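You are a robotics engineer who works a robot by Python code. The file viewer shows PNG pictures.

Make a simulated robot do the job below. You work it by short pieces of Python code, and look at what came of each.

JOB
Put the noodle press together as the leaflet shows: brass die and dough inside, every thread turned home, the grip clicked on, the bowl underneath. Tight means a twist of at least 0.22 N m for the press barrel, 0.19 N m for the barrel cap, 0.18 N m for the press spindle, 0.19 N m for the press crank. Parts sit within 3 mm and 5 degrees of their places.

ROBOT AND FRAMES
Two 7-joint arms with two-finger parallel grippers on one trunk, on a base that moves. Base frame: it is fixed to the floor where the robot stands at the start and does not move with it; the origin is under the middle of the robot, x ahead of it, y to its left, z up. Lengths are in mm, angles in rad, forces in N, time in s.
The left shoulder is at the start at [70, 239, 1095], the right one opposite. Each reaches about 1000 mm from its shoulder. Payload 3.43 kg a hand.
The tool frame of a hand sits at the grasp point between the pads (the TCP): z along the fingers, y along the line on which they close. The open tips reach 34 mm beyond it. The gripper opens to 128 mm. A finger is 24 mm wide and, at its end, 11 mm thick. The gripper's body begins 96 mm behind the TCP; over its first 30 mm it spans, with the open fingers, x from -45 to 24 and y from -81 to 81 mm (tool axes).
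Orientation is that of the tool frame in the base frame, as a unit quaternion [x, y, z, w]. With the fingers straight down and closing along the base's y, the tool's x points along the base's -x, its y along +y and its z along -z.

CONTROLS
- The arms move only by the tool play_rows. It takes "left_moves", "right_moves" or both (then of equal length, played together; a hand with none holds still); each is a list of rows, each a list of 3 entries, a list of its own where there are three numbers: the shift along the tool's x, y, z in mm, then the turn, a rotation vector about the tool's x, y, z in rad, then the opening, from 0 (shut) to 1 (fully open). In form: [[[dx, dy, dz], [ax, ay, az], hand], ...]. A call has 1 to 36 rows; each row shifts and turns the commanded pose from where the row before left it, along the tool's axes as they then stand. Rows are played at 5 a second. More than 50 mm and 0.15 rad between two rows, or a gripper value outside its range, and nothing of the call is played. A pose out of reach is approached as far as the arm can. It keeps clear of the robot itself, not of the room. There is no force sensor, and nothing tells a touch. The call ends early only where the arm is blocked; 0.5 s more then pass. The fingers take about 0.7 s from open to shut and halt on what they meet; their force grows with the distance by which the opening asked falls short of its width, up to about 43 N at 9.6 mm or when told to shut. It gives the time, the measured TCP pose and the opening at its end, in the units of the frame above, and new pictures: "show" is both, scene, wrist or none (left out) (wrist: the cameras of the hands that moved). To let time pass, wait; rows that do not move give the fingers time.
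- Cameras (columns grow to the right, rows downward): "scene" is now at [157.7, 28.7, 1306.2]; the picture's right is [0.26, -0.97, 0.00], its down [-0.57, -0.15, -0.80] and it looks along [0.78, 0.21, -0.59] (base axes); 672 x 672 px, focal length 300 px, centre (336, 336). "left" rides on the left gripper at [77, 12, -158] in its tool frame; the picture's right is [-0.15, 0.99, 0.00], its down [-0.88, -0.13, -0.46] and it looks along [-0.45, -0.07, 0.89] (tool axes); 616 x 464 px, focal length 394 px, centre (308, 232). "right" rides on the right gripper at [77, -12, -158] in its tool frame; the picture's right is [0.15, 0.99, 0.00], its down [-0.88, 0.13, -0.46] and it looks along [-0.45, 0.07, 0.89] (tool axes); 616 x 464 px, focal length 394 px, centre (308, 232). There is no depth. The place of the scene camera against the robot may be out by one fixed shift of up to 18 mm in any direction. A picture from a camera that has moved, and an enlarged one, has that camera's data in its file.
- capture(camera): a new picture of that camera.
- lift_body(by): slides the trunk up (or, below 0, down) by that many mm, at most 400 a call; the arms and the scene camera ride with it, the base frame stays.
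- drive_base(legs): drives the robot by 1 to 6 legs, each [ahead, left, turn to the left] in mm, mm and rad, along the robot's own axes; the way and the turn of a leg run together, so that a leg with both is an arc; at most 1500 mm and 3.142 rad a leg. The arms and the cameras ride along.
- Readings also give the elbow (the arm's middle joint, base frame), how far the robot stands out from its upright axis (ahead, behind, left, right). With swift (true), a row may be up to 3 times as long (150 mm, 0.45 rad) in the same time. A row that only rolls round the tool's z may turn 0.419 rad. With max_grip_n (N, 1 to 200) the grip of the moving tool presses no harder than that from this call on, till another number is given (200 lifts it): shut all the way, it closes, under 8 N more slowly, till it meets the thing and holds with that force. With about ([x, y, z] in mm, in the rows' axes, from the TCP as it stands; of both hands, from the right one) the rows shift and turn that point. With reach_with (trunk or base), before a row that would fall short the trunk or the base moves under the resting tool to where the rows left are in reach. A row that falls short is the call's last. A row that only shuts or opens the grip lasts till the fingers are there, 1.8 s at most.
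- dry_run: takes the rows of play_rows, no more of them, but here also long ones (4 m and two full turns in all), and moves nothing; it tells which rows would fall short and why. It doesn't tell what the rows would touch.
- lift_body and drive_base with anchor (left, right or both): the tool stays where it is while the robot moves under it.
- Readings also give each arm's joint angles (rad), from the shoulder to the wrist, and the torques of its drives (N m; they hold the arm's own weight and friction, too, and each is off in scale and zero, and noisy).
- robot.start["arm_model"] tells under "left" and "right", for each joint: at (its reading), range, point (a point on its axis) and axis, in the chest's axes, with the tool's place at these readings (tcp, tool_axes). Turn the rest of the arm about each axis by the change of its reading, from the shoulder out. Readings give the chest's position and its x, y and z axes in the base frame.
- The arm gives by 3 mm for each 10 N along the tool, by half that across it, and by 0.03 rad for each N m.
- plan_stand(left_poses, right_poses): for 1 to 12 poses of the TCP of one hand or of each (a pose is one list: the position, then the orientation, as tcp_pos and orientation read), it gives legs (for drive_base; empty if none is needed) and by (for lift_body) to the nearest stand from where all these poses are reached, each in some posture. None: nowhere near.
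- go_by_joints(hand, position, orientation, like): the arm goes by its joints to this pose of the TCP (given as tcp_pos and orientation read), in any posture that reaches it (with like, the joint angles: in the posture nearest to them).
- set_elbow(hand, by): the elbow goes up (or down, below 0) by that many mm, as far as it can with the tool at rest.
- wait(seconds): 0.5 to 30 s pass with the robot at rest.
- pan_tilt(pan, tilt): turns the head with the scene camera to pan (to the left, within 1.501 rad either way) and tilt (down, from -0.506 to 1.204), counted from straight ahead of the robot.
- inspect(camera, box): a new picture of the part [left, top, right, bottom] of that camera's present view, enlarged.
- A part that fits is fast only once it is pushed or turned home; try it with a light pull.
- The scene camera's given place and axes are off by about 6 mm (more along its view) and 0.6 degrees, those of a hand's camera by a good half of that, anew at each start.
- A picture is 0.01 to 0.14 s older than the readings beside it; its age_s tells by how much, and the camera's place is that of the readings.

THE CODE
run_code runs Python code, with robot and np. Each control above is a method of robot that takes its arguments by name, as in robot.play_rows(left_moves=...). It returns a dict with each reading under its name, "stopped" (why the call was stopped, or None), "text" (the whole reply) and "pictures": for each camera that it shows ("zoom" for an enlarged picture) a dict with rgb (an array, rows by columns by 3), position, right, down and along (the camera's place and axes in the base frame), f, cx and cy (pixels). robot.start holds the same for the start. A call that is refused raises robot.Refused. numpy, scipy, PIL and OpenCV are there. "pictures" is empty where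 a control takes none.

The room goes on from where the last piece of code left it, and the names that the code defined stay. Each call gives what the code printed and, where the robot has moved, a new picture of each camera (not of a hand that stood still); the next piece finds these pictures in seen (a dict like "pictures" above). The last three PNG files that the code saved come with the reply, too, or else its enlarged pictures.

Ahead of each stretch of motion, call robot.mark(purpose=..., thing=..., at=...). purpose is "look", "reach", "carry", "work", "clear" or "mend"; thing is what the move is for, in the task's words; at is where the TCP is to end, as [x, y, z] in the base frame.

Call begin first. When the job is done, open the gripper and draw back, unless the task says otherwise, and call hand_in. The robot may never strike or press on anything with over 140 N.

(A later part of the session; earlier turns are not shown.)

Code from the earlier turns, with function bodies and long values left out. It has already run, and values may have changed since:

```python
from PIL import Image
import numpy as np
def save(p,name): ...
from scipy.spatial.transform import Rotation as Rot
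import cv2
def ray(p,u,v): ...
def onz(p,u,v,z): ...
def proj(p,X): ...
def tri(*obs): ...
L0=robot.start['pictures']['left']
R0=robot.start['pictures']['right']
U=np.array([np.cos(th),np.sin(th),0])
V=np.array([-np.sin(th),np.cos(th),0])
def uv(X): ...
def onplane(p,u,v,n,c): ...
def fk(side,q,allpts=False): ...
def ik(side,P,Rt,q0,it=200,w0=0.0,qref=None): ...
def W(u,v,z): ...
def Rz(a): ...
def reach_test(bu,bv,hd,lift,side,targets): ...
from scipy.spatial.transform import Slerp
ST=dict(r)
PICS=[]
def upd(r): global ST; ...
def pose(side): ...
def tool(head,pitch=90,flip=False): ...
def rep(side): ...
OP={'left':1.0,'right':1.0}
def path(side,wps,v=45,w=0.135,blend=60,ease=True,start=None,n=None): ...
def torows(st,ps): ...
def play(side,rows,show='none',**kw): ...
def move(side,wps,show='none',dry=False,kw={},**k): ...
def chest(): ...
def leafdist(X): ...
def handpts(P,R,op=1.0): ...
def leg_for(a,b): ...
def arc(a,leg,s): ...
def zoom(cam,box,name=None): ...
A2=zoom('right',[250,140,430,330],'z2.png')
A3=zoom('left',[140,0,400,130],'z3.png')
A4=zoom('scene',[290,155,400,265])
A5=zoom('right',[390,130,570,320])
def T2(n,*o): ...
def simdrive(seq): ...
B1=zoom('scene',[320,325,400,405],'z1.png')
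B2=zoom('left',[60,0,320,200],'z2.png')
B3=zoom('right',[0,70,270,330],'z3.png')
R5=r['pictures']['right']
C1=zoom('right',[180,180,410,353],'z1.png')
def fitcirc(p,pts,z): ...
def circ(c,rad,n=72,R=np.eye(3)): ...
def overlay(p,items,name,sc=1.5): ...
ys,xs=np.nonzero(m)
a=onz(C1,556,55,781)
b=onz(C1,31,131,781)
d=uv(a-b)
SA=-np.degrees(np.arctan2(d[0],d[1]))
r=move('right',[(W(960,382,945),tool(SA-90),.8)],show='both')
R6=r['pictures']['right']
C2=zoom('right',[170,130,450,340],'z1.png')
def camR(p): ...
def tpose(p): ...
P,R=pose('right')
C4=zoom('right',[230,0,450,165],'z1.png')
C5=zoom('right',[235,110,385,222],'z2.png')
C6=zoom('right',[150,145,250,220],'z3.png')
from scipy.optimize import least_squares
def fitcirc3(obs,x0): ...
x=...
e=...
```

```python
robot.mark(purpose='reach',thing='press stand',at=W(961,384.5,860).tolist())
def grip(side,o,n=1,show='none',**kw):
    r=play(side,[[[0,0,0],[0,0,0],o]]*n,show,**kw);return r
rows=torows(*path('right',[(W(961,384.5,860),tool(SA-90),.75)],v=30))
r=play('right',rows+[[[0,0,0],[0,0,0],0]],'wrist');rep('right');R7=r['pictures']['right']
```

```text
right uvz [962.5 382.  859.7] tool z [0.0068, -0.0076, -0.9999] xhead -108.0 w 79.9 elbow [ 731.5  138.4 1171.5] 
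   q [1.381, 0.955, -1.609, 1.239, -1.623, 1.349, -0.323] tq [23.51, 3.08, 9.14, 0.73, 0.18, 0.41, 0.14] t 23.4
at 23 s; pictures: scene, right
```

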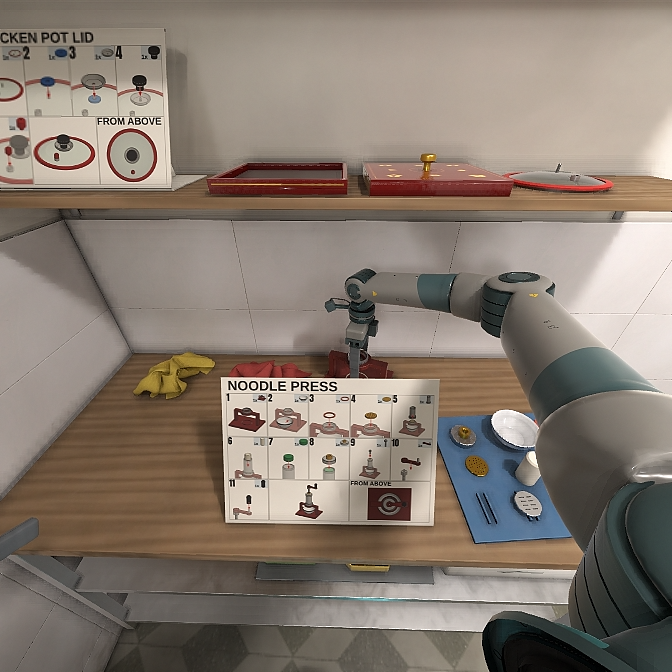

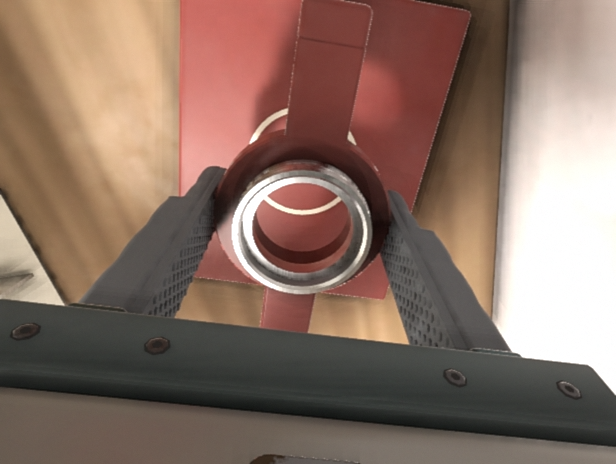

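```python
robot.mark(purpose='carry',thing='press stand',at=W(615,800,862).tolist())
P,R=pose('right');tq0=np.array(ST['right_joint torques']);Pg,Rg=P,R
r=play('right',[[[0,0,-4],[0,0,0],0],[[0,0,-5],[0,0,0],0],[[0,0,-3],[0,0,0],0]],'wrist');rep('right')
print(np.array(ST['right_joint torques'])-tq0, r['pictures']['right']['position']-R7['position'])
```

```text
right uvz [961.3 382.1 862.2] tool z [-0.0011, -0.0099, -0.9999] xhead -107.9 w 79.8 elbow [ 735.8  137.8 1176.3] 
   q [1.388, 0.956, -1.609, 1.248, -1.621, 1.365, -0.319] tq [33.42, 4.28, 14.83, 1.5, 0.79, 1.15, 0.21] t 24.5
[9.9 1.2 5.7 0.8 0.6 0.7 0.1] [0.4 1.4 0.9]
at 25 s; pictures: scene
```

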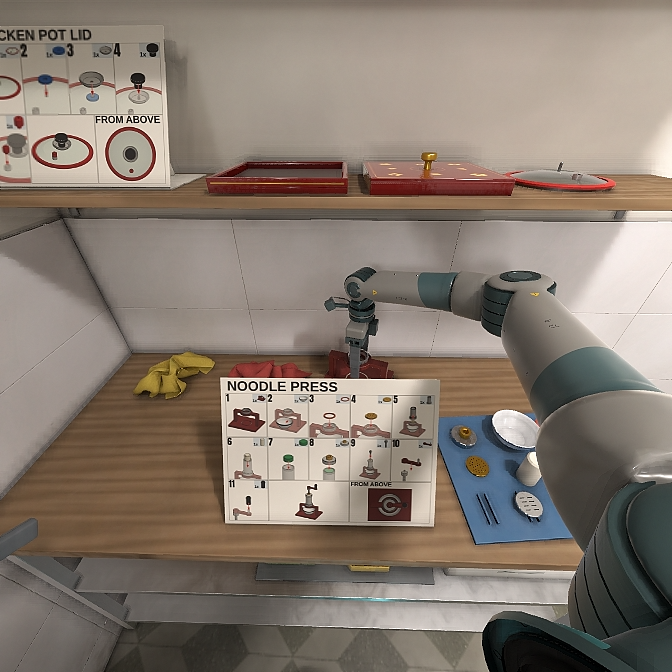

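```python
Ra=r['pictures']['right']
r=play('right',[[[0,0,-4],[0,0,0],0],[[0,0,-4],[0,0,0],0]],'wrist');rep('right')
print(np.array(ST['right_joint torques'])-tq0, r['pictures']['right']['position']-R7['position'])
save(r['pictures']['right'],'z1.png');zoom('left',[100,100,220,200],'z2.png');zoom('scene',[320,325,400,405],'z3.png');
```

```text
right uvz [962.3 381.8 870.5] tool z [-0.0011, -0.0099, -0.9999] xhead -107.9 w 79.1 elbow [ 732.9  138.1 1181.1] 
   q [1.4, 0.958, -1.604, 1.251, -1.616, 1.381, -0.319] tq [35.45, 2.7, 18.02, 0.83, -0.11, -0.6, 0.04] t 25.5
[11.9 -0.4  8.9  0.1 -0.3 -1.  -0.1] [ 1.5  1.5 10.8]
at 26 s; pictures: scene, right, z1.png, z2.png, z3.png
```

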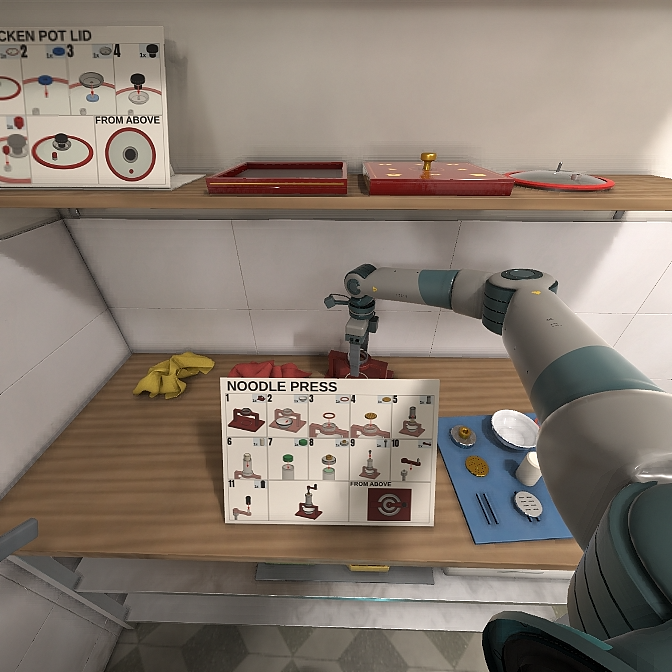

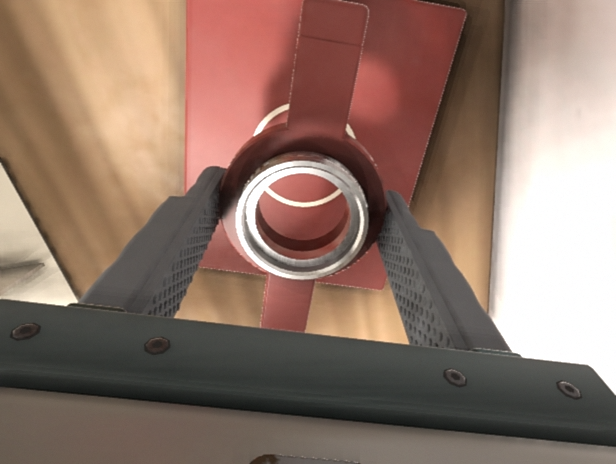

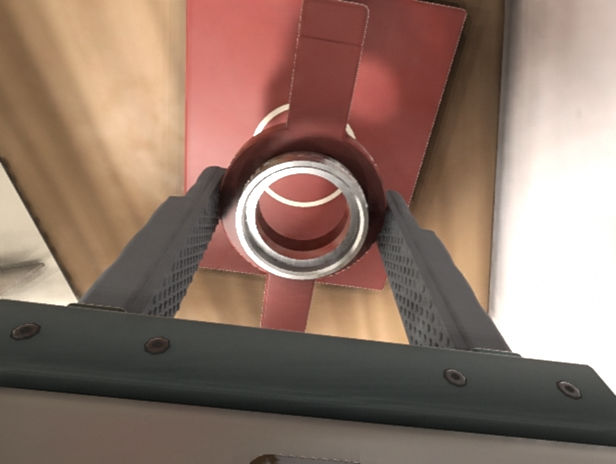

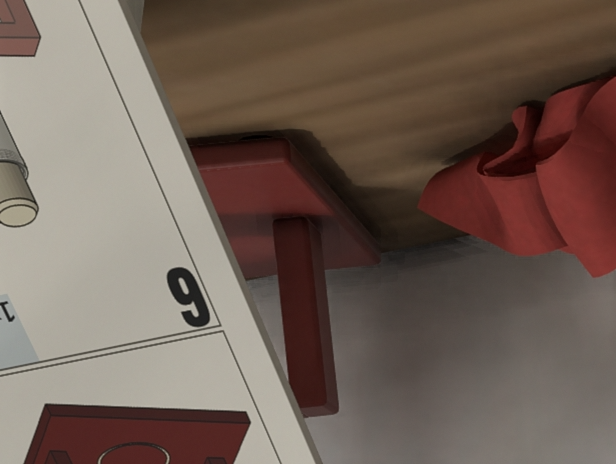

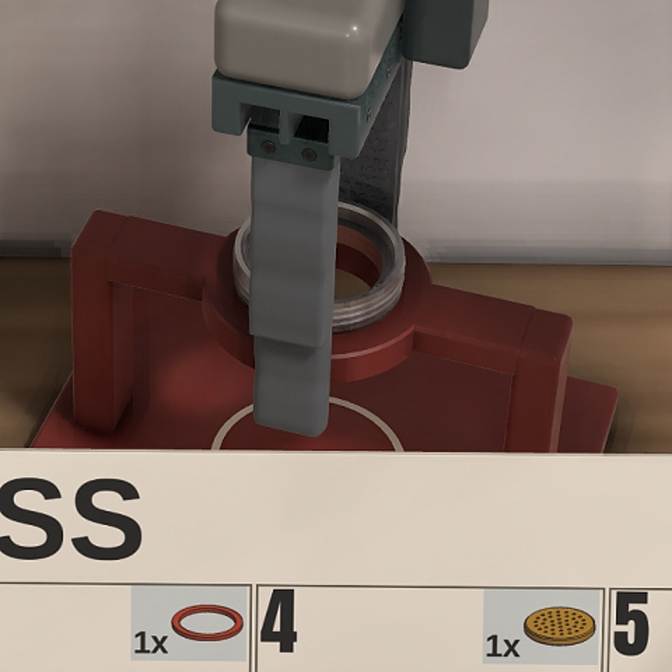

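```python
B2b=zoom('left',[60,0,320,200]);B1b=zoom('scene',[320,325,400,405])
def shift(a,b,box,m=25):
    x0,y0,x1,y1=box;A=cv2.cvtColor(a['rgb'],cv2.COLOR_RGB2GRAY).astype(np.float32);Bq=cv2.cvtColor(b['rgb'],cv2.COLOR_RGB2GRAY).astype(np.float32)
    X0,Y0=max(x0-m,0),max(y0-m,0)
    res=cv2.matchTemplate(Bq[Y0:y1+m,X0:x1+m],A[y0:y1,x0:x1],cv2.TM_CCOEFF_NORMED);_,mx,_,(i,j)=cv2.minMaxLoc(res)
    def sub(a,b,c):return .5*(a-c)/(a-2*b+c)
    try: di=sub(*res[j,i-1:i+2]);dj=sub(*res[j-1:j+2,i])
    except: di=dj=0
    return round(float(X0+i+di-x0),2),round(float(Y0+j+dj-y0),2),round(mx,2)
print('left: stand',shift(B2,B2b,(205,290,280,400)),'cloth',shift(B2,B2b,(290,260,450,390)),'leaf base',shift(B2,B2b,(200,110,300,190)))
print('scene: left post',shift(B1,B1b,(60,190,200,330)),'right post',shift(B1,B1b,(470,290,640,430)),'leaflet',shift(B1,B1b,(30,460,170,570)))
Image.fromarray(np.hstack([cv2.resize(B2['rgb'][260:460,160:360],None,fx=3,fy=3),cv2.resize(B2b['rgb'][260:460,160:360],None,fx=3,fy=3)])).save('z1.png')
```

```text
left: stand (2.74, 1.36, 0.86) cloth (3.38, 0.32, 0.79) leaf base (3.22, -1.71, 0.99)
scene: left post (-6.85, -0.39, 0.95) right post (-5.99, -1.07, 0.92) leaflet (-14.03, 4.81, 0.99)
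at 26 s; pictures: z1.png
```

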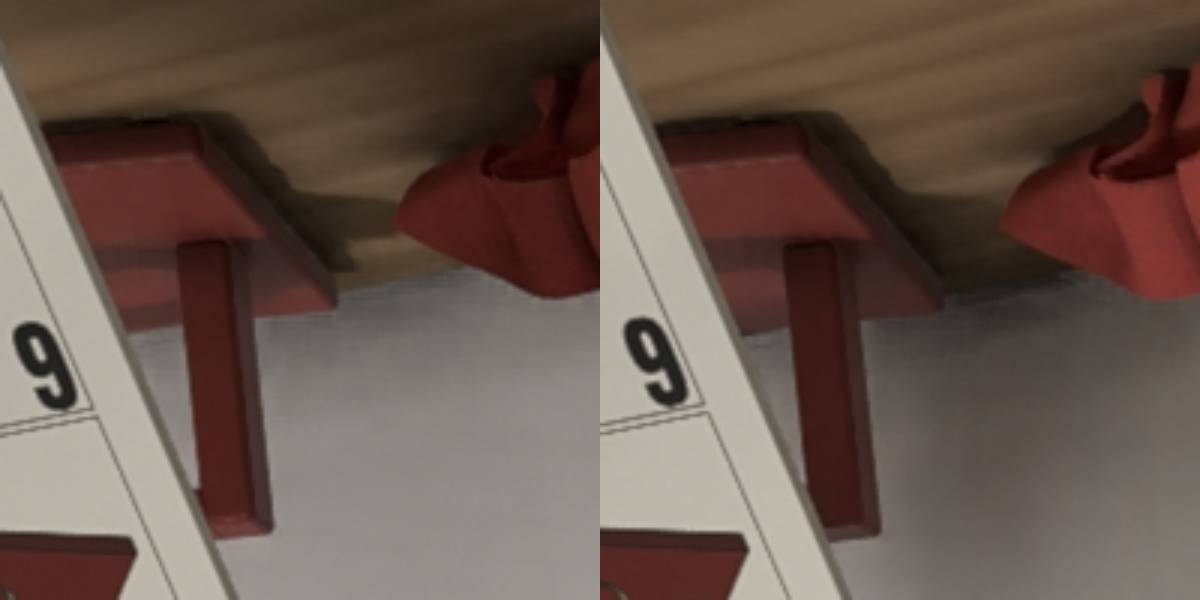

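```python
robot.mark(purpose='work',thing='press stand (light pull to see whether it slides)',at=(pose('right')[0]-7*pose('right')[1][:,1]).tolist())
Rb_=r['pictures']['right']
r=play('right',[[[0,-2,0],[0,0,0],0],[[0,-3,0],[0,0,0],0],[[0,-2,0],[0,0,0],0],[[0,0,0],[0,0,0],0]],'wrist');rep('right')
print(np.array(ST['right_joint torques'])-tq0, uv(r['pictures']['right']['position']-Rb_['position']))
B2c=zoom('left',[60,0,320,200]);B1c=zoom('scene',[320,325,400,405],'z1.png')
print('left: stand',shift(B2,B2c,(205,290,280,400)),'cloth',shift(B2,B2c,(290,260,450,390)),'leaf base',shift(B2,B2c,(200,110,300,190)))
print('scene: left post',shift(B1,B1c,(60,190,200,330)),'right post',shift(B1,B1c,(470,290,640,430)),'leaflet',shift(B1,B1c,(30,460,170,570)))
```

```text
right uvz [958.2 382.5 872.2] tool z [0.0013, -0.0062, -1.0] xhead -108.1 w 79.6 elbow [ 736.8  133.4 1178.6] 
   q [1.401, 0.967, -1.602, 1.276, -1.623, 1.381, -0.298] tq [31.1, -1.43, 16.36, 4.77, 2.49, 0.34, -0.08] t 26.8
[ 7.6 -4.5  7.2  4.   2.3 -0.1 -0.2] [-3.3  0.1  1.9]
left: stand (1.44, 1.05, 0.86) cloth (2.94, 0.95, 0.79) leaf base (2.93, -0.99, 1.0)
scene: left post (-9.64, 3.87, 0.95) right post (-7.3, 4.58, 0.9) leaflet (-14.61, 6.52, 0.98)
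at 27 s; pictures: scene, z1.png
```

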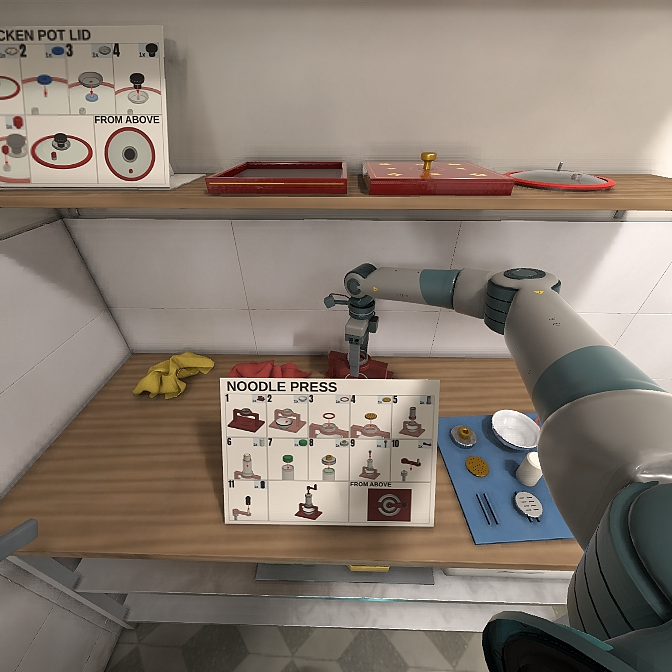

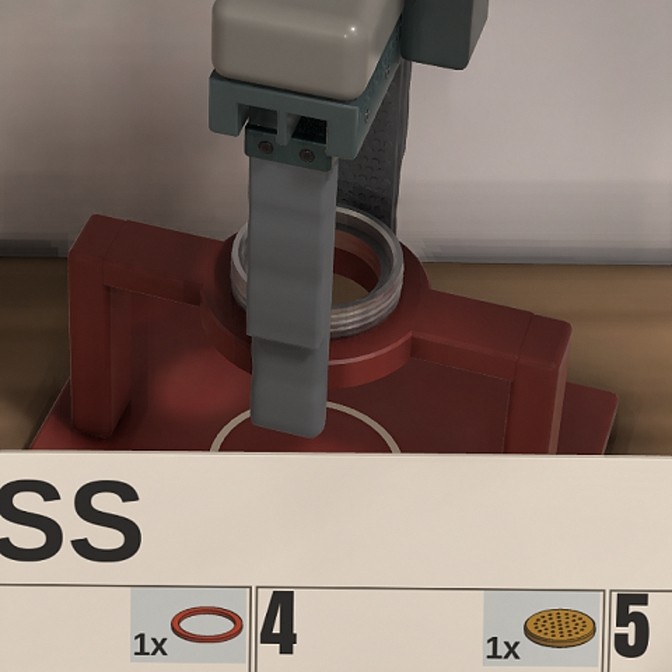

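```python
Xs=W(975,463,862);Xl=W(703,455,1033)
for p in (B1,B1b,B1c): print('scene',uv(p['position']),proj(p,Xs)-proj(B1,Xs),proj(p,Xl)-proj(B1,Xl),p['st']['robot x, y, heading'],p['st']['chest position'])
Xs=W(930,495,790);Xl=W(744,661,770)
for p in (B2,B2b,B2c): print('left',uv(p['position']),proj(p,Xs)-proj(B2,Xs),proj(p,Xl)-proj(B2,Xl))
print('wall',[uv(onz(R6,u,v,768)) for u,v in [(465,10),(462,200)]],[uv(onz(R7,u,v,768)) for u,v in [(512,10),(494,300)]])
print('table z from plate',uv(onz(C1,560,42,768)),uv(onz(C1,556,55,781)))
D1=zoom('scene',[430,390,560,520],'z1.png');save(A4,'z2.png');save(A5,'z3.png')
```

```text
scene [ 272.3  431.9 1439. ] [0. 0.] [0. 0.] [48.0, 407.3, 0.825] [49.3, 414.7, 1224.9]
scene [ 276.9  427.8 1438.7] [-8.9 -0.6] [-15.    4.6] [48.0, 407.1, 0.823] [54.4, 413.2, 1226.0]
scene [ 278.3  427.5 1438.6] [-9.  -0.6] [-15.7   6.1] [48.2, 407.2, 0.823] [54.5, 412.2, 1225.7]
left [ 251.8  928.2 1047. ] [0. 0.] [0. 0.]
left [ 254.8  924.1 1047.7] [2.3 1.8] [ 3.3 -0.1]
left [ 255.2  924.1 1047.6] [1.9 2.3] [2.9 0.4]
wall [array([1090.7,  456.3,  768. ]), array([1090.9,  302.2,  768. ])] [array([1088.3,  449. ,  768. ]), array([1088.,  247.,  768.])]
table z from plate [920.1 501.6 768. ] [918.2 498.3 781. ]
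at 27 s; pictures: z1.png, z2.png, z3.png
```

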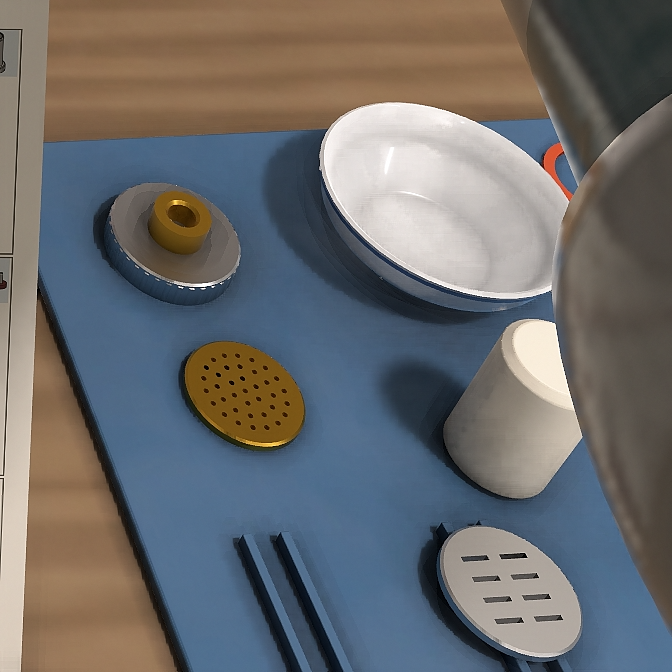

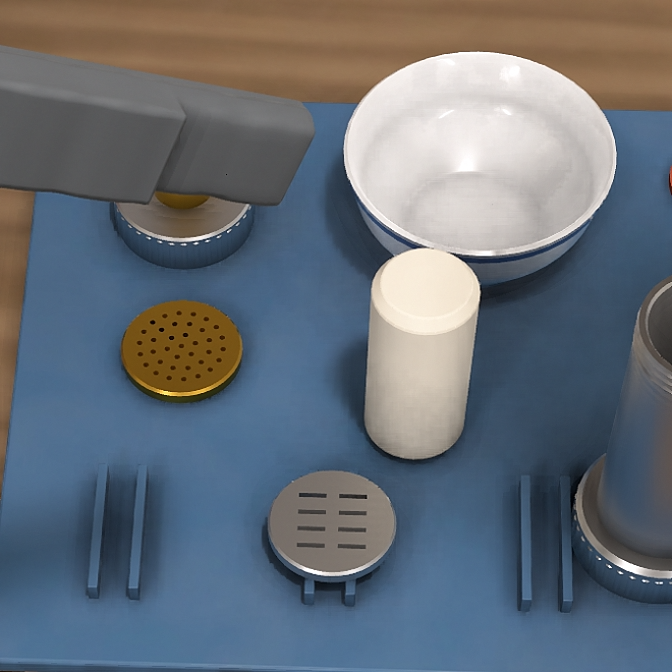

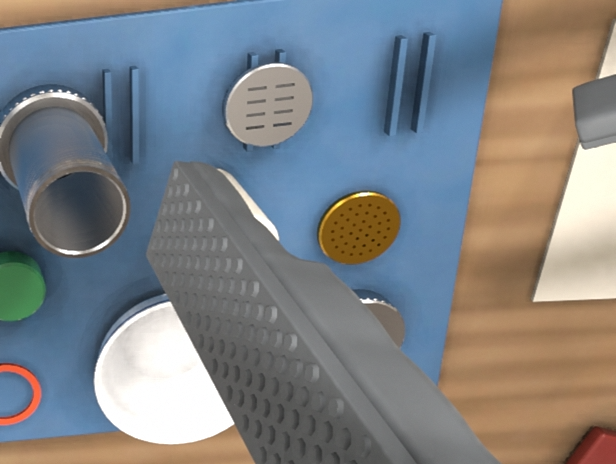

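```python
x,e=fitcirc3([(A5,[(94,375),(106,337),(160,302),(118,426),(170,443),(215,436)]),(A2,[(437,352),(455,307),(505,277),(455,398),(513,419),(560,411)]),(A3,[(472,25),(490,66),(540,85),(600,84)])],[*W(780,-8,812),55]);print('rim wrist cams',uv(x[:3]),x[3],e)
xb=x
x,e=fitcirc3([(A4,[(344,152),(480,52),(616,155),(480,256),(385,228),(578,228),(385,78),(575,80)]),(D1,[(320,160),(385,102),(480,125),(360,240),(430,284),(510,303),(545,172)])],[*W(780,-8,812),55]);print('rim scene',uv(x[:3]),x[3],e)
c=x[:3]
for p,nm in ((A4,'z1.png'),(D1,'z2.png')):
    overlay(p,[circ(c,x[3]),circ(c-[0,0,12],x[3]-5),circ(c-[0,0,24],x[3]-13),circ([c[0],c[1],773],28)],nm)
overlay(A3,[circ(xb[:3],xb[3]),circ(xb[:3]-[0,0,12],xb[3]-5),circ(xb[:3]-[0,0,24],xb[3]-13),circ([xb[0],xb[1],773],28)],'z3.png')
```

```text
rim wrist cams [766.1  -5.3 813.3] 56.67806797907585 0.8373017663129221
rim scene [754.7  -7.2 824.9] 56.40333566466774 2.507592583809774
at 27 s; pictures: z1.png, z2.png, z3.png
```

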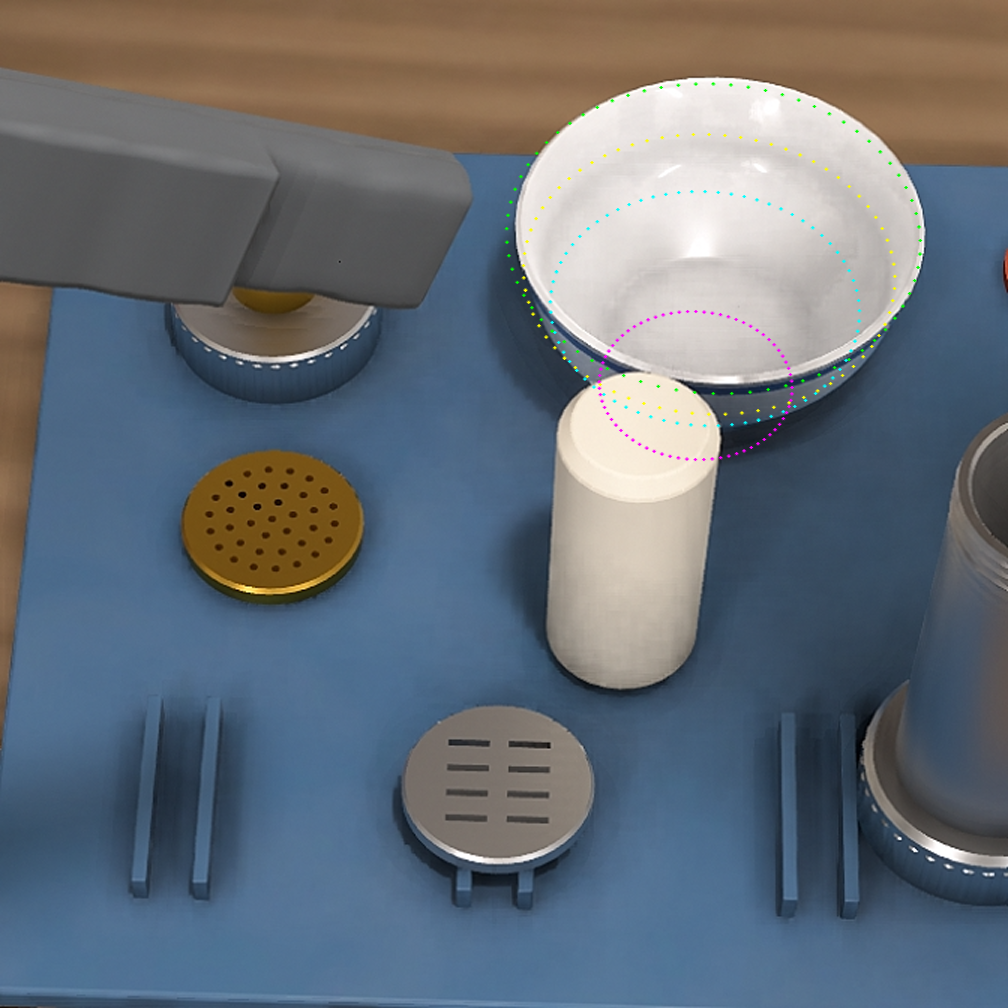

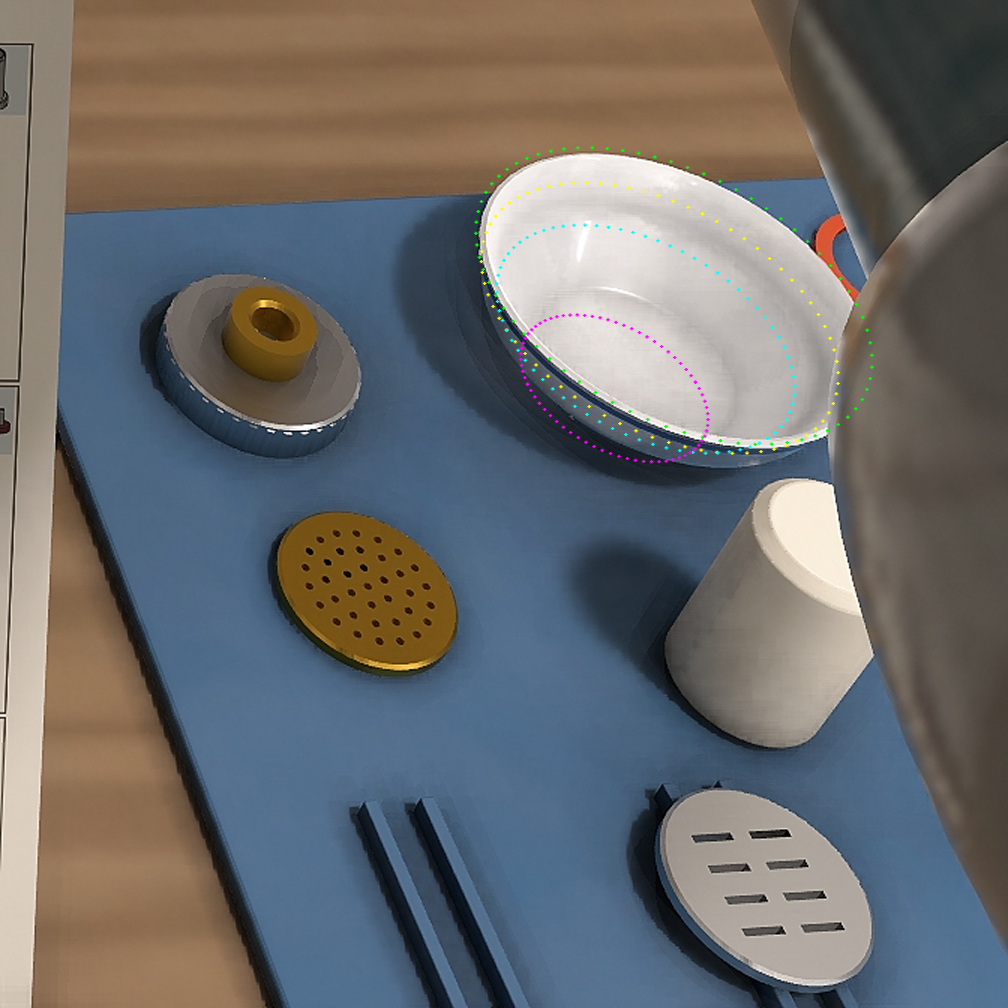

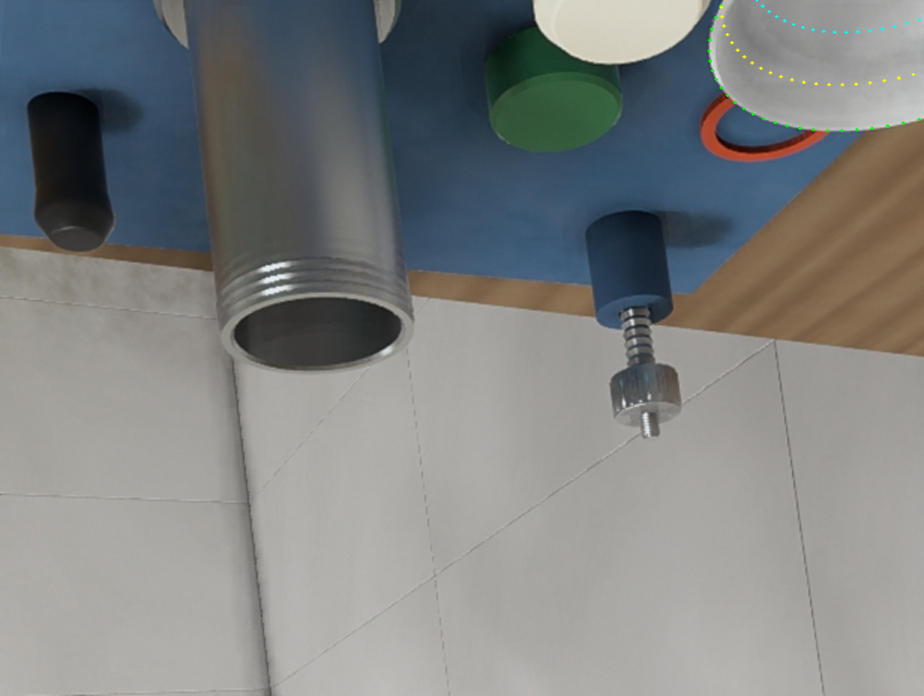

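```python
MOUNT={}
def calc_mount():
    for side,extra in (('right',[R0,A2,B3]),('left',[L0,A3,B2])):
        ts=[];rs=[];seenp=set()
        for p in extra+[q for q in PICS if q['cam']==side]:
            k=tuple(np.round(p['position'],1))
            if k in seenp: continue
            seenp.add(k);P,R=tpose(p);ts.append(R.T@(p['position']-P));rs.append(R.T@camR(p))
        MOUNT[side]=(np.mean(ts,0),Rot.from_matrix(rs).mean().as_matrix())
        print(side,len(ts),np.round(MOUNT[side][0],2).tolist(),np.std(ts,0),np.round(Rot.from_matrix(MOUNT[side][1]).as_rotvec(),4).tolist())
calc_mount()
def tcp_of(p):
    t,Rm=MOUNT[p['cam']];R=Rot.from_matrix(camR(p)@Rm.T).as_matrix();return np.array(p['position'])-R@t,R
def cap(cam):
    p=robot.capture(camera=cam)['pictures'][cam];p['cam']=cam;p['st']={k:v for k,v in ST.items() if k not in('pictures','arm_model')};return p
def pose(side):
    p=cap(side);PICS.append(p);return tcp_of(p)
def er(az): return U*np.cos(np.radians(az))+V*np.sin(np.radians(az))
Z=np.array([0,0,1.])
def pinch(c,az,al=24,back=0,rr=54.7,dep=20):
    a=np.radians(al);z=-(np.sin(a)*er(az)+np.cos(a)*Z);x=er(az-90);R=np.array([x,np.cross(z,x),z]).T
    return c+er(az)*rr-z*(34-dep+back),R
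cb=W(766,-5,814)
robot.mark(purpose='clear',thing='press stand',at=W(958,383,935).tolist())
P,R=pose('right');Pp,Rp=pinch(cb,250,back=55)
rows=[[[0,0,0],[0,0,0],.82]]
OP['right']=.82
st,ps=path('right',[(P+[0,0,75],R,.82),(W(880,190,965),Slerp([0,1],Rot.from_matrix([R,Rp]))(.45).as_matrix(),.5),(Pp+[0,0,35],Rp,.22),(Pp,Rp,.22,.7)],blend=[25,100,30])
print([round(min(leafdist(x) for x in handpts(P,R,o))) for P,R,o in ps])
play('right',rows)
robot.mark(purpose='reach',thing='bowl',at=pinch(cb,250)[0].tolist())
r=play('right',torows(st,ps),'both');rep('right');print(uv(Pp));E1=r['pictures']['right']
```

```text
right 9 [76.92, -11.88, -158.98] [0.7 1.6 0.7] [-0.3896, -0.3368, 1.3955]
left 3 [77.29, 12.24, -159.31] [0.8 0.9 0.7] [-0.3492, -0.4077, 1.6822]
[144, 143, 134, 120, 108, 89, 73, 86, 79, 99, 118, 150, 195, 221, 254, 266, 267]
right uvz [735.4 -80.9 881.1] tool z [0.1404, 0.3902, -0.91] xhead -19.5 w 27.5 elbow [ 378.4 -183.3 1198.4] 
   q [1.634, 2.149, -1.93, 1.62, -1.194, 1.101, -2.841] tq [-6.43, -1.23, 10.56, 0.69, 0.29, 0.02, 0.08] t 32.1
[737.7 -82.8 877. ]
at 32 s; pictures: scene, right
```

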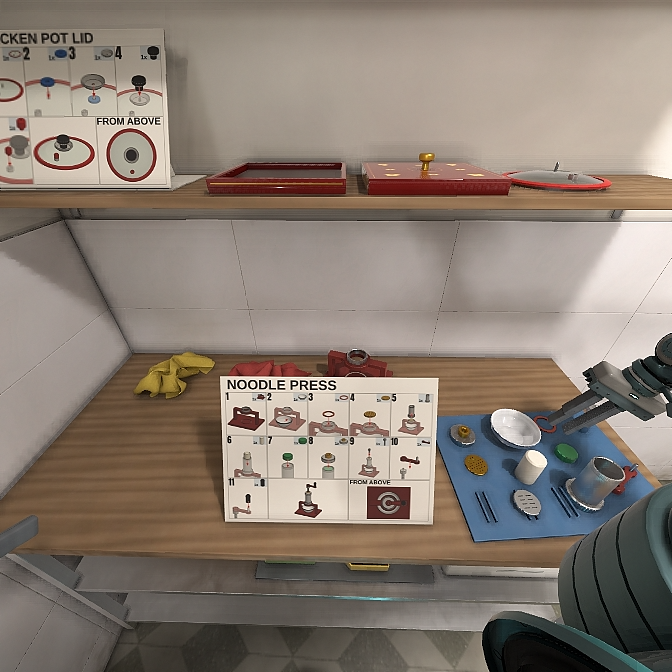

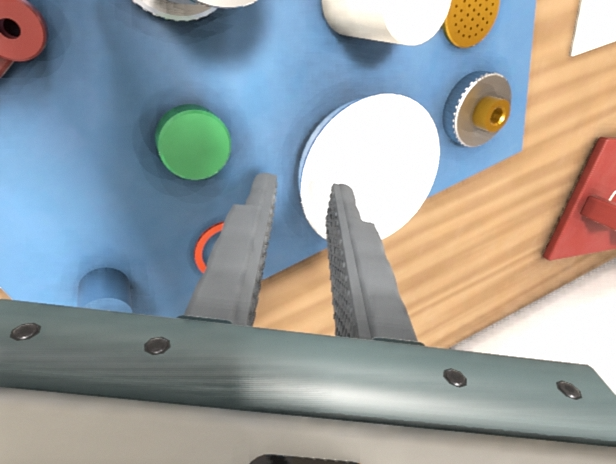

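```python
E2=zoom('right',[430,0,616,170],'z1.png');E3=zoom('right',[0,0,250,190],'z2.png');E4=zoom('right',[225,160,385,280],'z3.png');E5=zoom('right',[270,85,480,245])
```

```text
at 32 s; pictures: z1.png, z2.png, z3.png
```

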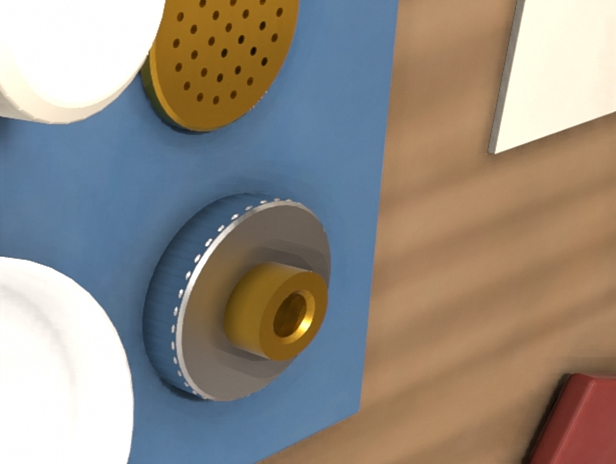

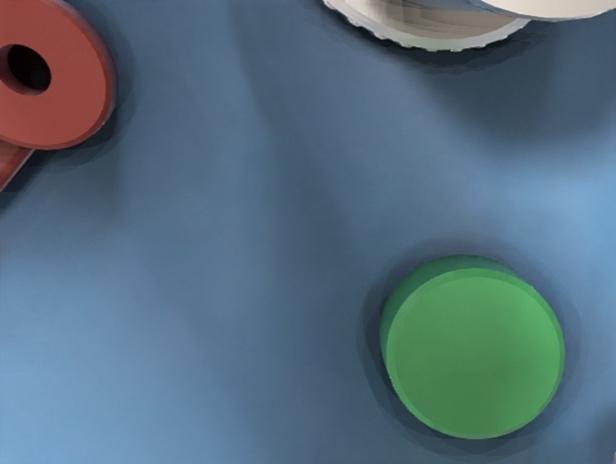

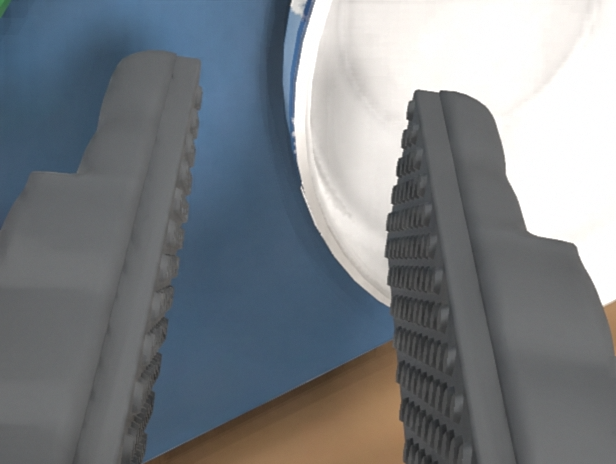

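```python
def corr(p,d):
    """picture with its camera moved by d=(t in tool axes, rotvec in tool axes)"""
    _,R=tcp_of(p);q=dict(p);q['position']=np.array(p['position'])+R@d[:3]
    M=Rot.from_rotvec(R@d[3:6]).as_matrix()@camR(p);q['right'],q['down'],q['along']=M.T;return q
FE={'matFL':[(R5,81,247),(E2,359,413)],'leafbase':[(R5,69,161),(A5,534,301),(E2,495,153)],
 'crank':[(R0,319,246),(A2,254,157),(E3,24,69)],'piston':[(R0,369.5,298),(A2,352,268),(E3,476,353)],'matNR':[(R0,236,184),(A2,89,34)],
 'sNL':[(B3,163,228),(C1,556,55)],'sNR':[(C1,31,131),(C2,82,212)],'sFL':[(C4,570,60),(R7,471,11)],'junc':[(C1,427,372),(C4,186,291)],'seam':[(C1,541,341),(C4,214,101),(R7,297,38)],'sFR':[(C2,443,266),(R7,385,299)]}
TIPS=[(E4,200,59,-27.9/2),(E4,415,91,27.9/2),(C6,340,126,-102.2/2)]
def ba(verbose=True):
    names=list(FE);X0=np.concatenate([tri(*FE[n])[0] for n in names])
    def f(x):
        d=x[:6];res=[d[:3]/2.5,d[3:]/.005,[(x[6]-11.5)/.7,(x[7]-33.5)/.7,(x[8]-.8)/.5,x[9]/.4]]
        for i,n in enumerate(names):
            X=x[10+3*i:13+3*i]
            for p,u,v in FE[n]:
                q=corr(p,d);dist=np.linalg.norm(X-q['position']);sig=np.hypot(.4*p['f']/dist,.8)
                res.append((proj(q,X)-[u,v])/sig)
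        for p,u,v,y in TIPS:
            P,R=tcp_of(p);res.append((proj(corr(p,d),P+R@[x[6],y+np.sign(y)*x[8]+x[9],x[7]])-[u,v])/(.25*p['f']/200))
        return np.concatenate(res)
    s=least_squares(f,np.r_[np.zeros(6),11.5,33.5,.8,0,X0],loss='soft_l1',x_scale=np.r_[1,1,1,.003,.003,.003,np.ones(4+len(X0))])
    sd=np.sqrt(np.diag(np.linalg.inv(s.jac.T@s.jac)))
    if verbose:
        print('d',np.round(s.x[:10],4).tolist(),'\nsd',np.round(sd[:10],4).tolist(),'rms',np.sqrt((s.fun**2).mean()),'prior',s.fun[:10])
        k=10
        for i,n in enumerate(names): m=2*len(FE[n]);print(n,uv(s.x[10+3*i:13+3*i]),s.fun[k:k+m]);k+=m
        print('tips',s.fun[k:])
    return s.x[:6]
DR=ba()
```

```text
d [1.982, 1.9645, -3.2237, -0.0026, 0.0018, -0.0006, 10.6307, 33.4214, 0.7818, -0.7829] 
sd [1.3369, 0.8564, 1.5408, 0.0025, 0.0021, 0.002, 1.1371, 0.6926, 0.2347, 0.6682] rms 1.0708849964388352 prior [ 0.8  0.8 -1.3 -0.5  0.4 -0.1 -1.2 -0.1 -0.  -2. ]
matFL [829.3 196.2 766.8] [-0.2 -1.5  0.   0.5]
leafbase [751.7 246.7 762.8] [-0.3 -2.4 -0.  -0.4  0.1  1. ]
crank [ 640.7 -169.6  780.7] [ 1.1  0.4  0.2 -0.8 -0.2  0.3]
piston [ 717.3 -107.8  785.2] [ 0.2  1.   1.5 -2.4 -0.5  0.6]
matNR [ 570.5 -268.1  746.2] [-0. -0.  0.  0.]
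sNL [927.1 502.1 763.6] [ 0.2  3.4 -0.8 -0.1]
sNR [860.1 319.4 782.8] [ 0.2 -0.1  0.   0.3]
sFL [1077.   453.6  750.2] [ 0.   0.3 -0.  -0.5]
junc [963.8 424.7 863.7] [ 0. -0.  0.  0.]
seam [974.8 459.6 855.7] [-2.   0.3 -1.4  0.1  3.  -4.2]
sFR [1007.9  261.   766.9] [-0.6  0.1  1.  -0.2]
tips [ 0.4  0.5  0.4 -0.5 -0.1 -0.2]
at 32 s; pictures: none, as the robot has not moved
```

```python
from scipy.ndimage import map_coordinates,gaussian_filter
def edges(p,X,k=6,sel=None,sign=0,thr=4,sg=1.0):
    """X: closed 3D curve; finds the strongest edge along the picture normal. sign>0: brighter outside"""
    q=proj(p,X);t=np.roll(q,-1,0)-np.roll(q,1,0);t/=np.linalg.norm(t,axis=1)[:,None];n=np.c_[t[:,1],-t[:,0]]
    if ((q-q.mean(0))*n).sum()<0:n=-n
    im=gaussian_filter(p['rgb'].astype(float),(sg,sg,0));s=np.arange(-k,k+.01,.25);out=[];H,Wd=im.shape[:2]
    for i in range(len(q)):
        if sel is not None and not sel(*q[i]):continue
        c=q[i]+s[:,None]*n[i]
        if c.min()<2 or c[:,0].max()>Wd-3 or c[:,1].max()>H-3:continue
        pr=np.mean([np.stack([map_coordinates(im[...,ch],[c[:,1]+o*t[i,1]-.5,c[:,0]+o*t[i,0]-.5],order=1) for ch in range(3)],1) for o in(-1.5,0,1.5)],0)
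        g=gaussian_filter(np.gradient(pr,.25,axis=0),(2,0))
        m=np.linalg.norm(g,axis=1) if np.isscalar(sign) and sign==0 else (g@np.ones(3)*sign/1.7 if np.isscalar(sign) else g@np.array(sign))
        j=m.argmax()
        if m[j]>thr and 0<j<len(s)-1: out.append(c[j])
    return np.array(out)
def onpl(p,pts,c,nrm):
    pts=np.atleast_2d(pts);d=p['along']+np.outer((pts[:,0]-p['cx'])/p['f'],p['right'])+np.outer((pts[:,1]-p['cy'])/p['f'],p['down'])
    return p['position']+d*(((c-p['position'])@nrm)/(d@nrm))[:,None]
def fitc(obs,c0,r0,fix='',nrm=Z):
    """obs: [(picture, pixel points)]; fix has 'z' and/or 'r'"""
    def un(x): return np.array([x[0],x[1],c0[2] if 'z' in fix else x[2]]),(r0 if 'r' in fix else x[3])
    def f(x):
        c,rr=un(x);return np.concatenate([np.linalg.norm(onpl(p,pts,c,nrm)-c,axis=1)-rr for p,pts in obs]+[[1e-4*(x[2]-c0[2]),1e-4*(x[3]-r0)]])
    s=least_squares(f,[*c0,r0],loss='cauchy',f_scale=.3);c,rr=un(s.x);return c,rr,float(np.median(np.abs(s.fun)))
def track(p,c,rr,fix='z',ks=(14,6,3),n=120,**kw):
    for k in ks:
        pts=edges(p,circ(c,rr,n),k,**kw);c,rr,e=fitc([(p,pts)],c,rr,fix)
    return c,rr,e,pts
def show(p,pts,name,items=()):
    sc=1.5;im=cv2.resize(p['rgb'],None,fx=sc,fy=sc,interpolation=cv2.INTER_CUBIC).copy()
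    for X in items:
        for u,v in np.atleast_2d(proj(p,X)): cv2.circle(im,(int(u*sc*16-8),int(v*sc*16-8)),14,(0,255,0),-1,cv2.LINE_AA,4)
    for u,v in pts: cv2.circle(im,(int(u*sc*16-8),int(v*sc*16-8)),14,(255,0,255),-1,cv2.LINE_AA,4)
    Image.fromarray(im).save(name)
q=corr(E5,DR)
c,rr,e,pts=track(q,cb,56,sign=-1,sel=lambda u,v: not(150<u<330 and v>280));print(uv(c),rr,e);show(q,pts,'z1.png',[circ(c,rr)])
ob=[(q,pts)]
for p,sel in ((A5,lambda u,v:u<170 or v>430),(A2,lambda u,v:u<510 or v>400)):
    q=corr(p,DR);c,rr,e,pts=track(q,cb,56,sign=-1,sel=sel,ks=(10,5,3));print(uv(c),rr,e);ob.append((q,pts))
c,rr,e=fitc(ob,cb,56);print('all',uv(c),rr,e)
```

```text
[766.5  -2.2 814. ] 54.94746789488753 0.039388033132734535
[766.9  -1.6 814. ] 55.77721348493508 0.01265386330339524
[766.8  -1.6 814. ] 55.75844735253057 0.007760990091775
all [769.   -0.5 810.8] 56.11456305688154 0.10348692948629434
at 32 s; pictures: z1.png
```

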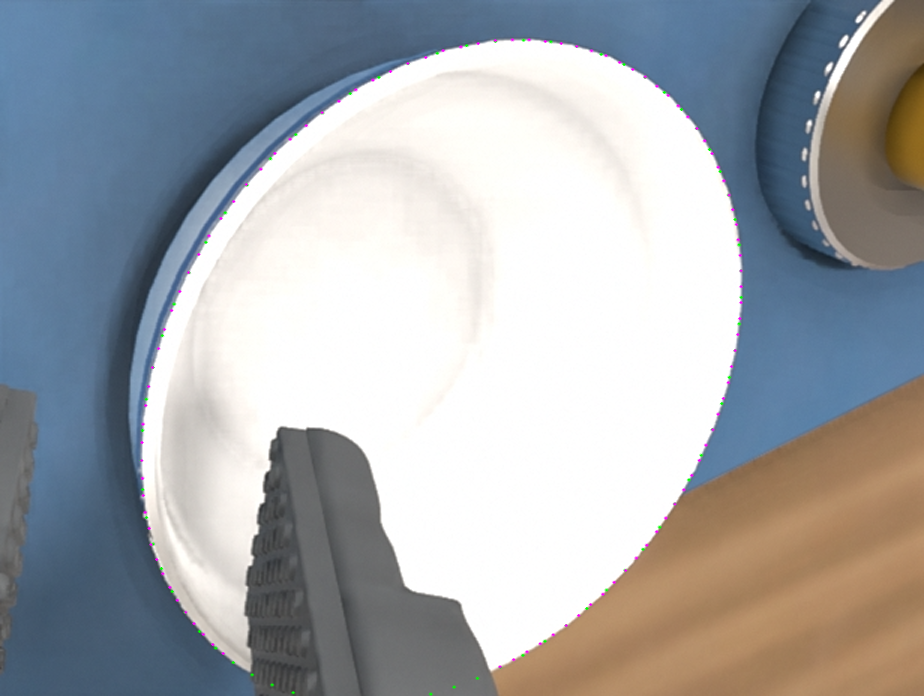

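```python
cb=c.copy();q=corr(E5,DR)
for z in (803,800,797,794,790):
    print(z,'outer',[round(float(np.linalg.norm(onz(q,u/1.5,v/1.5,z)[:2]-cb[:2])),1) for u,v in [(130,410),(160,270),(250,145),(340,80)]],
      'inner',[round(float(np.linalg.norm(onz(q,u/1.5,v/1.5,z)[:2]-cb[:2])),1) for u,v in [(440,72),(545,98),(610,160),(640,220),(168,490)]])
for z in (785,781,777): print(z,'floor',[round(float(np.linalg.norm(onz(q,u/1.5,v/1.5,z)[:2]-cb[:2])),1) for u,v in [(370,152),(480,230),(470,370),(200,370),(260,190)]])
```

```text
803 outer [54.4, 55.9, 55.7, 55.2] inner [50.9, 47.8, 45.2, 44.2, 48.7]
800 outer [53.1, 54.2, 54.0, 53.8] inner [50.0, 47.8, 46.1, 45.8, 47.7]
797 outer [51.7, 52.5, 52.4, 52.5] inner [49.2, 47.9, 47.1, 47.5, 46.8]
794 outer [50.4, 50.8, 50.8, 51.2] inner [48.4, 48.1, 48.3, 49.3, 45.9]
790 outer [48.7, 48.6, 48.6, 49.5] inner [47.6, 48.5, 50.0, 51.8, 44.9]
785 floor [34.8, 26.5, 20.6, 34.0, 38.8]
781 floor [33.3, 27.6, 23.9, 32.0, 36.5]
777 floor [32.1, 28.9, 27.2, 30.2, 34.3]
at 32 s; pictures: none, as the robot has not moved
```

```python
def intool(p,u,v,x):
    P,R=tcp_of(p);q=corr(p,DR);return R.T@(onpl(q,[(u,v)],P+R[:,0]*x,R[:,0])[0]-P)
for a in [(415,91),(441,92),(492,110),(505,170),(527,233),(572,243),(598,300),(612,380),(447,232),(480,400)]: print(a,intool(E4,*a,11))
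for a in [(200,59),(120,62),(78,174),(32,173),(165,200)]: print(a,intool(E4,*a,11))
for a in [(352,186),(375,225),(418,340),(350,336)]: print(a,intool(E1,*a,11))
```

```text
(415, 91) [11.  13.7 31.9]
(441, 92) [11.  17.3 33. ]
(492, 110) [11.  24.  28.6]
(505, 170) [11.  23.4  7.9]
(527, 233) [11.  23.8 -9.9]
(572, 243) [ 11.   28.8 -10.9]
(598, 300) [ 11.   29.5 -24.3]
(612, 380) [ 11.   28.  -40.6]
(447, 232) [ 11.   14.6 -12.5]
(480, 400) [ 11.   14.8 -47.3]
(200, 59) [ 11.  -15.6  32.6]
(120, 62) [ 11.  -25.7  27.1]
(78, 174) [ 11.  -26.  -10.2]
(32, 173) [ 11.  -30.8 -11.6]
(165, 200) [ 11.  -16.2 -13.9]
(352, 186) [11.  23.9 32. ]
(375, 225) [ 11.   29.1 -12.9]
(418, 340) [ 11.   29.9 -82.3]
(350, 336) [ 11.   11.3 -83.7]
at 32 s; pictures: none, as the robot has not moved
```

```python
Pq,Rq=pinch(cb,245,al=18,rr=54.6,dep=15);Pq=Pq+Rq[:,1]*0.9
robot.mark(purpose='reach',thing='bowl',at=Pq.tolist())
rows=torows(*path('right',[(Pq-Rq[:,2]*28,Rq,.18),(Pq,Rq,.14,.6)],v=25,blend=10))
r=play('right',rows+[[[0,0,0],[0,0,0],0]],'wrist');rep('right');print(uv(pose('right')[0]),uv(Pq))
F1=zoom('right',[250,90,616,365],'z1.png');q=corr(F1,DR)
c,rr,e,pts=track(q,cb,56.1,sign=-1,ks=(25,10,4));print(uv(c),rr,e);show(q,pts,'z1.png',[circ(c,rr)])
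```

```text
right uvz [746.2 -55.4 831.1] tool z [0.1343, 0.2826, -0.9498] xhead -25.0 w 2.8 elbow [ 412.3 -178.5 1201.5] 
   q [1.58, 2.059, -2.033, 1.691, -1.337, 0.923, -2.576] tq [-4.92, 0.58, 8.4, -0.61, -0.13, -0.01, 0.11] t 33.9
[746.2 -55.4 831.1] [743.8 -54.5 829.1]
[771.5  -1.9 810.8] 55.31409741641106 0.1872235391189605
at 34 s; pictures: scene, right, z1.png
```

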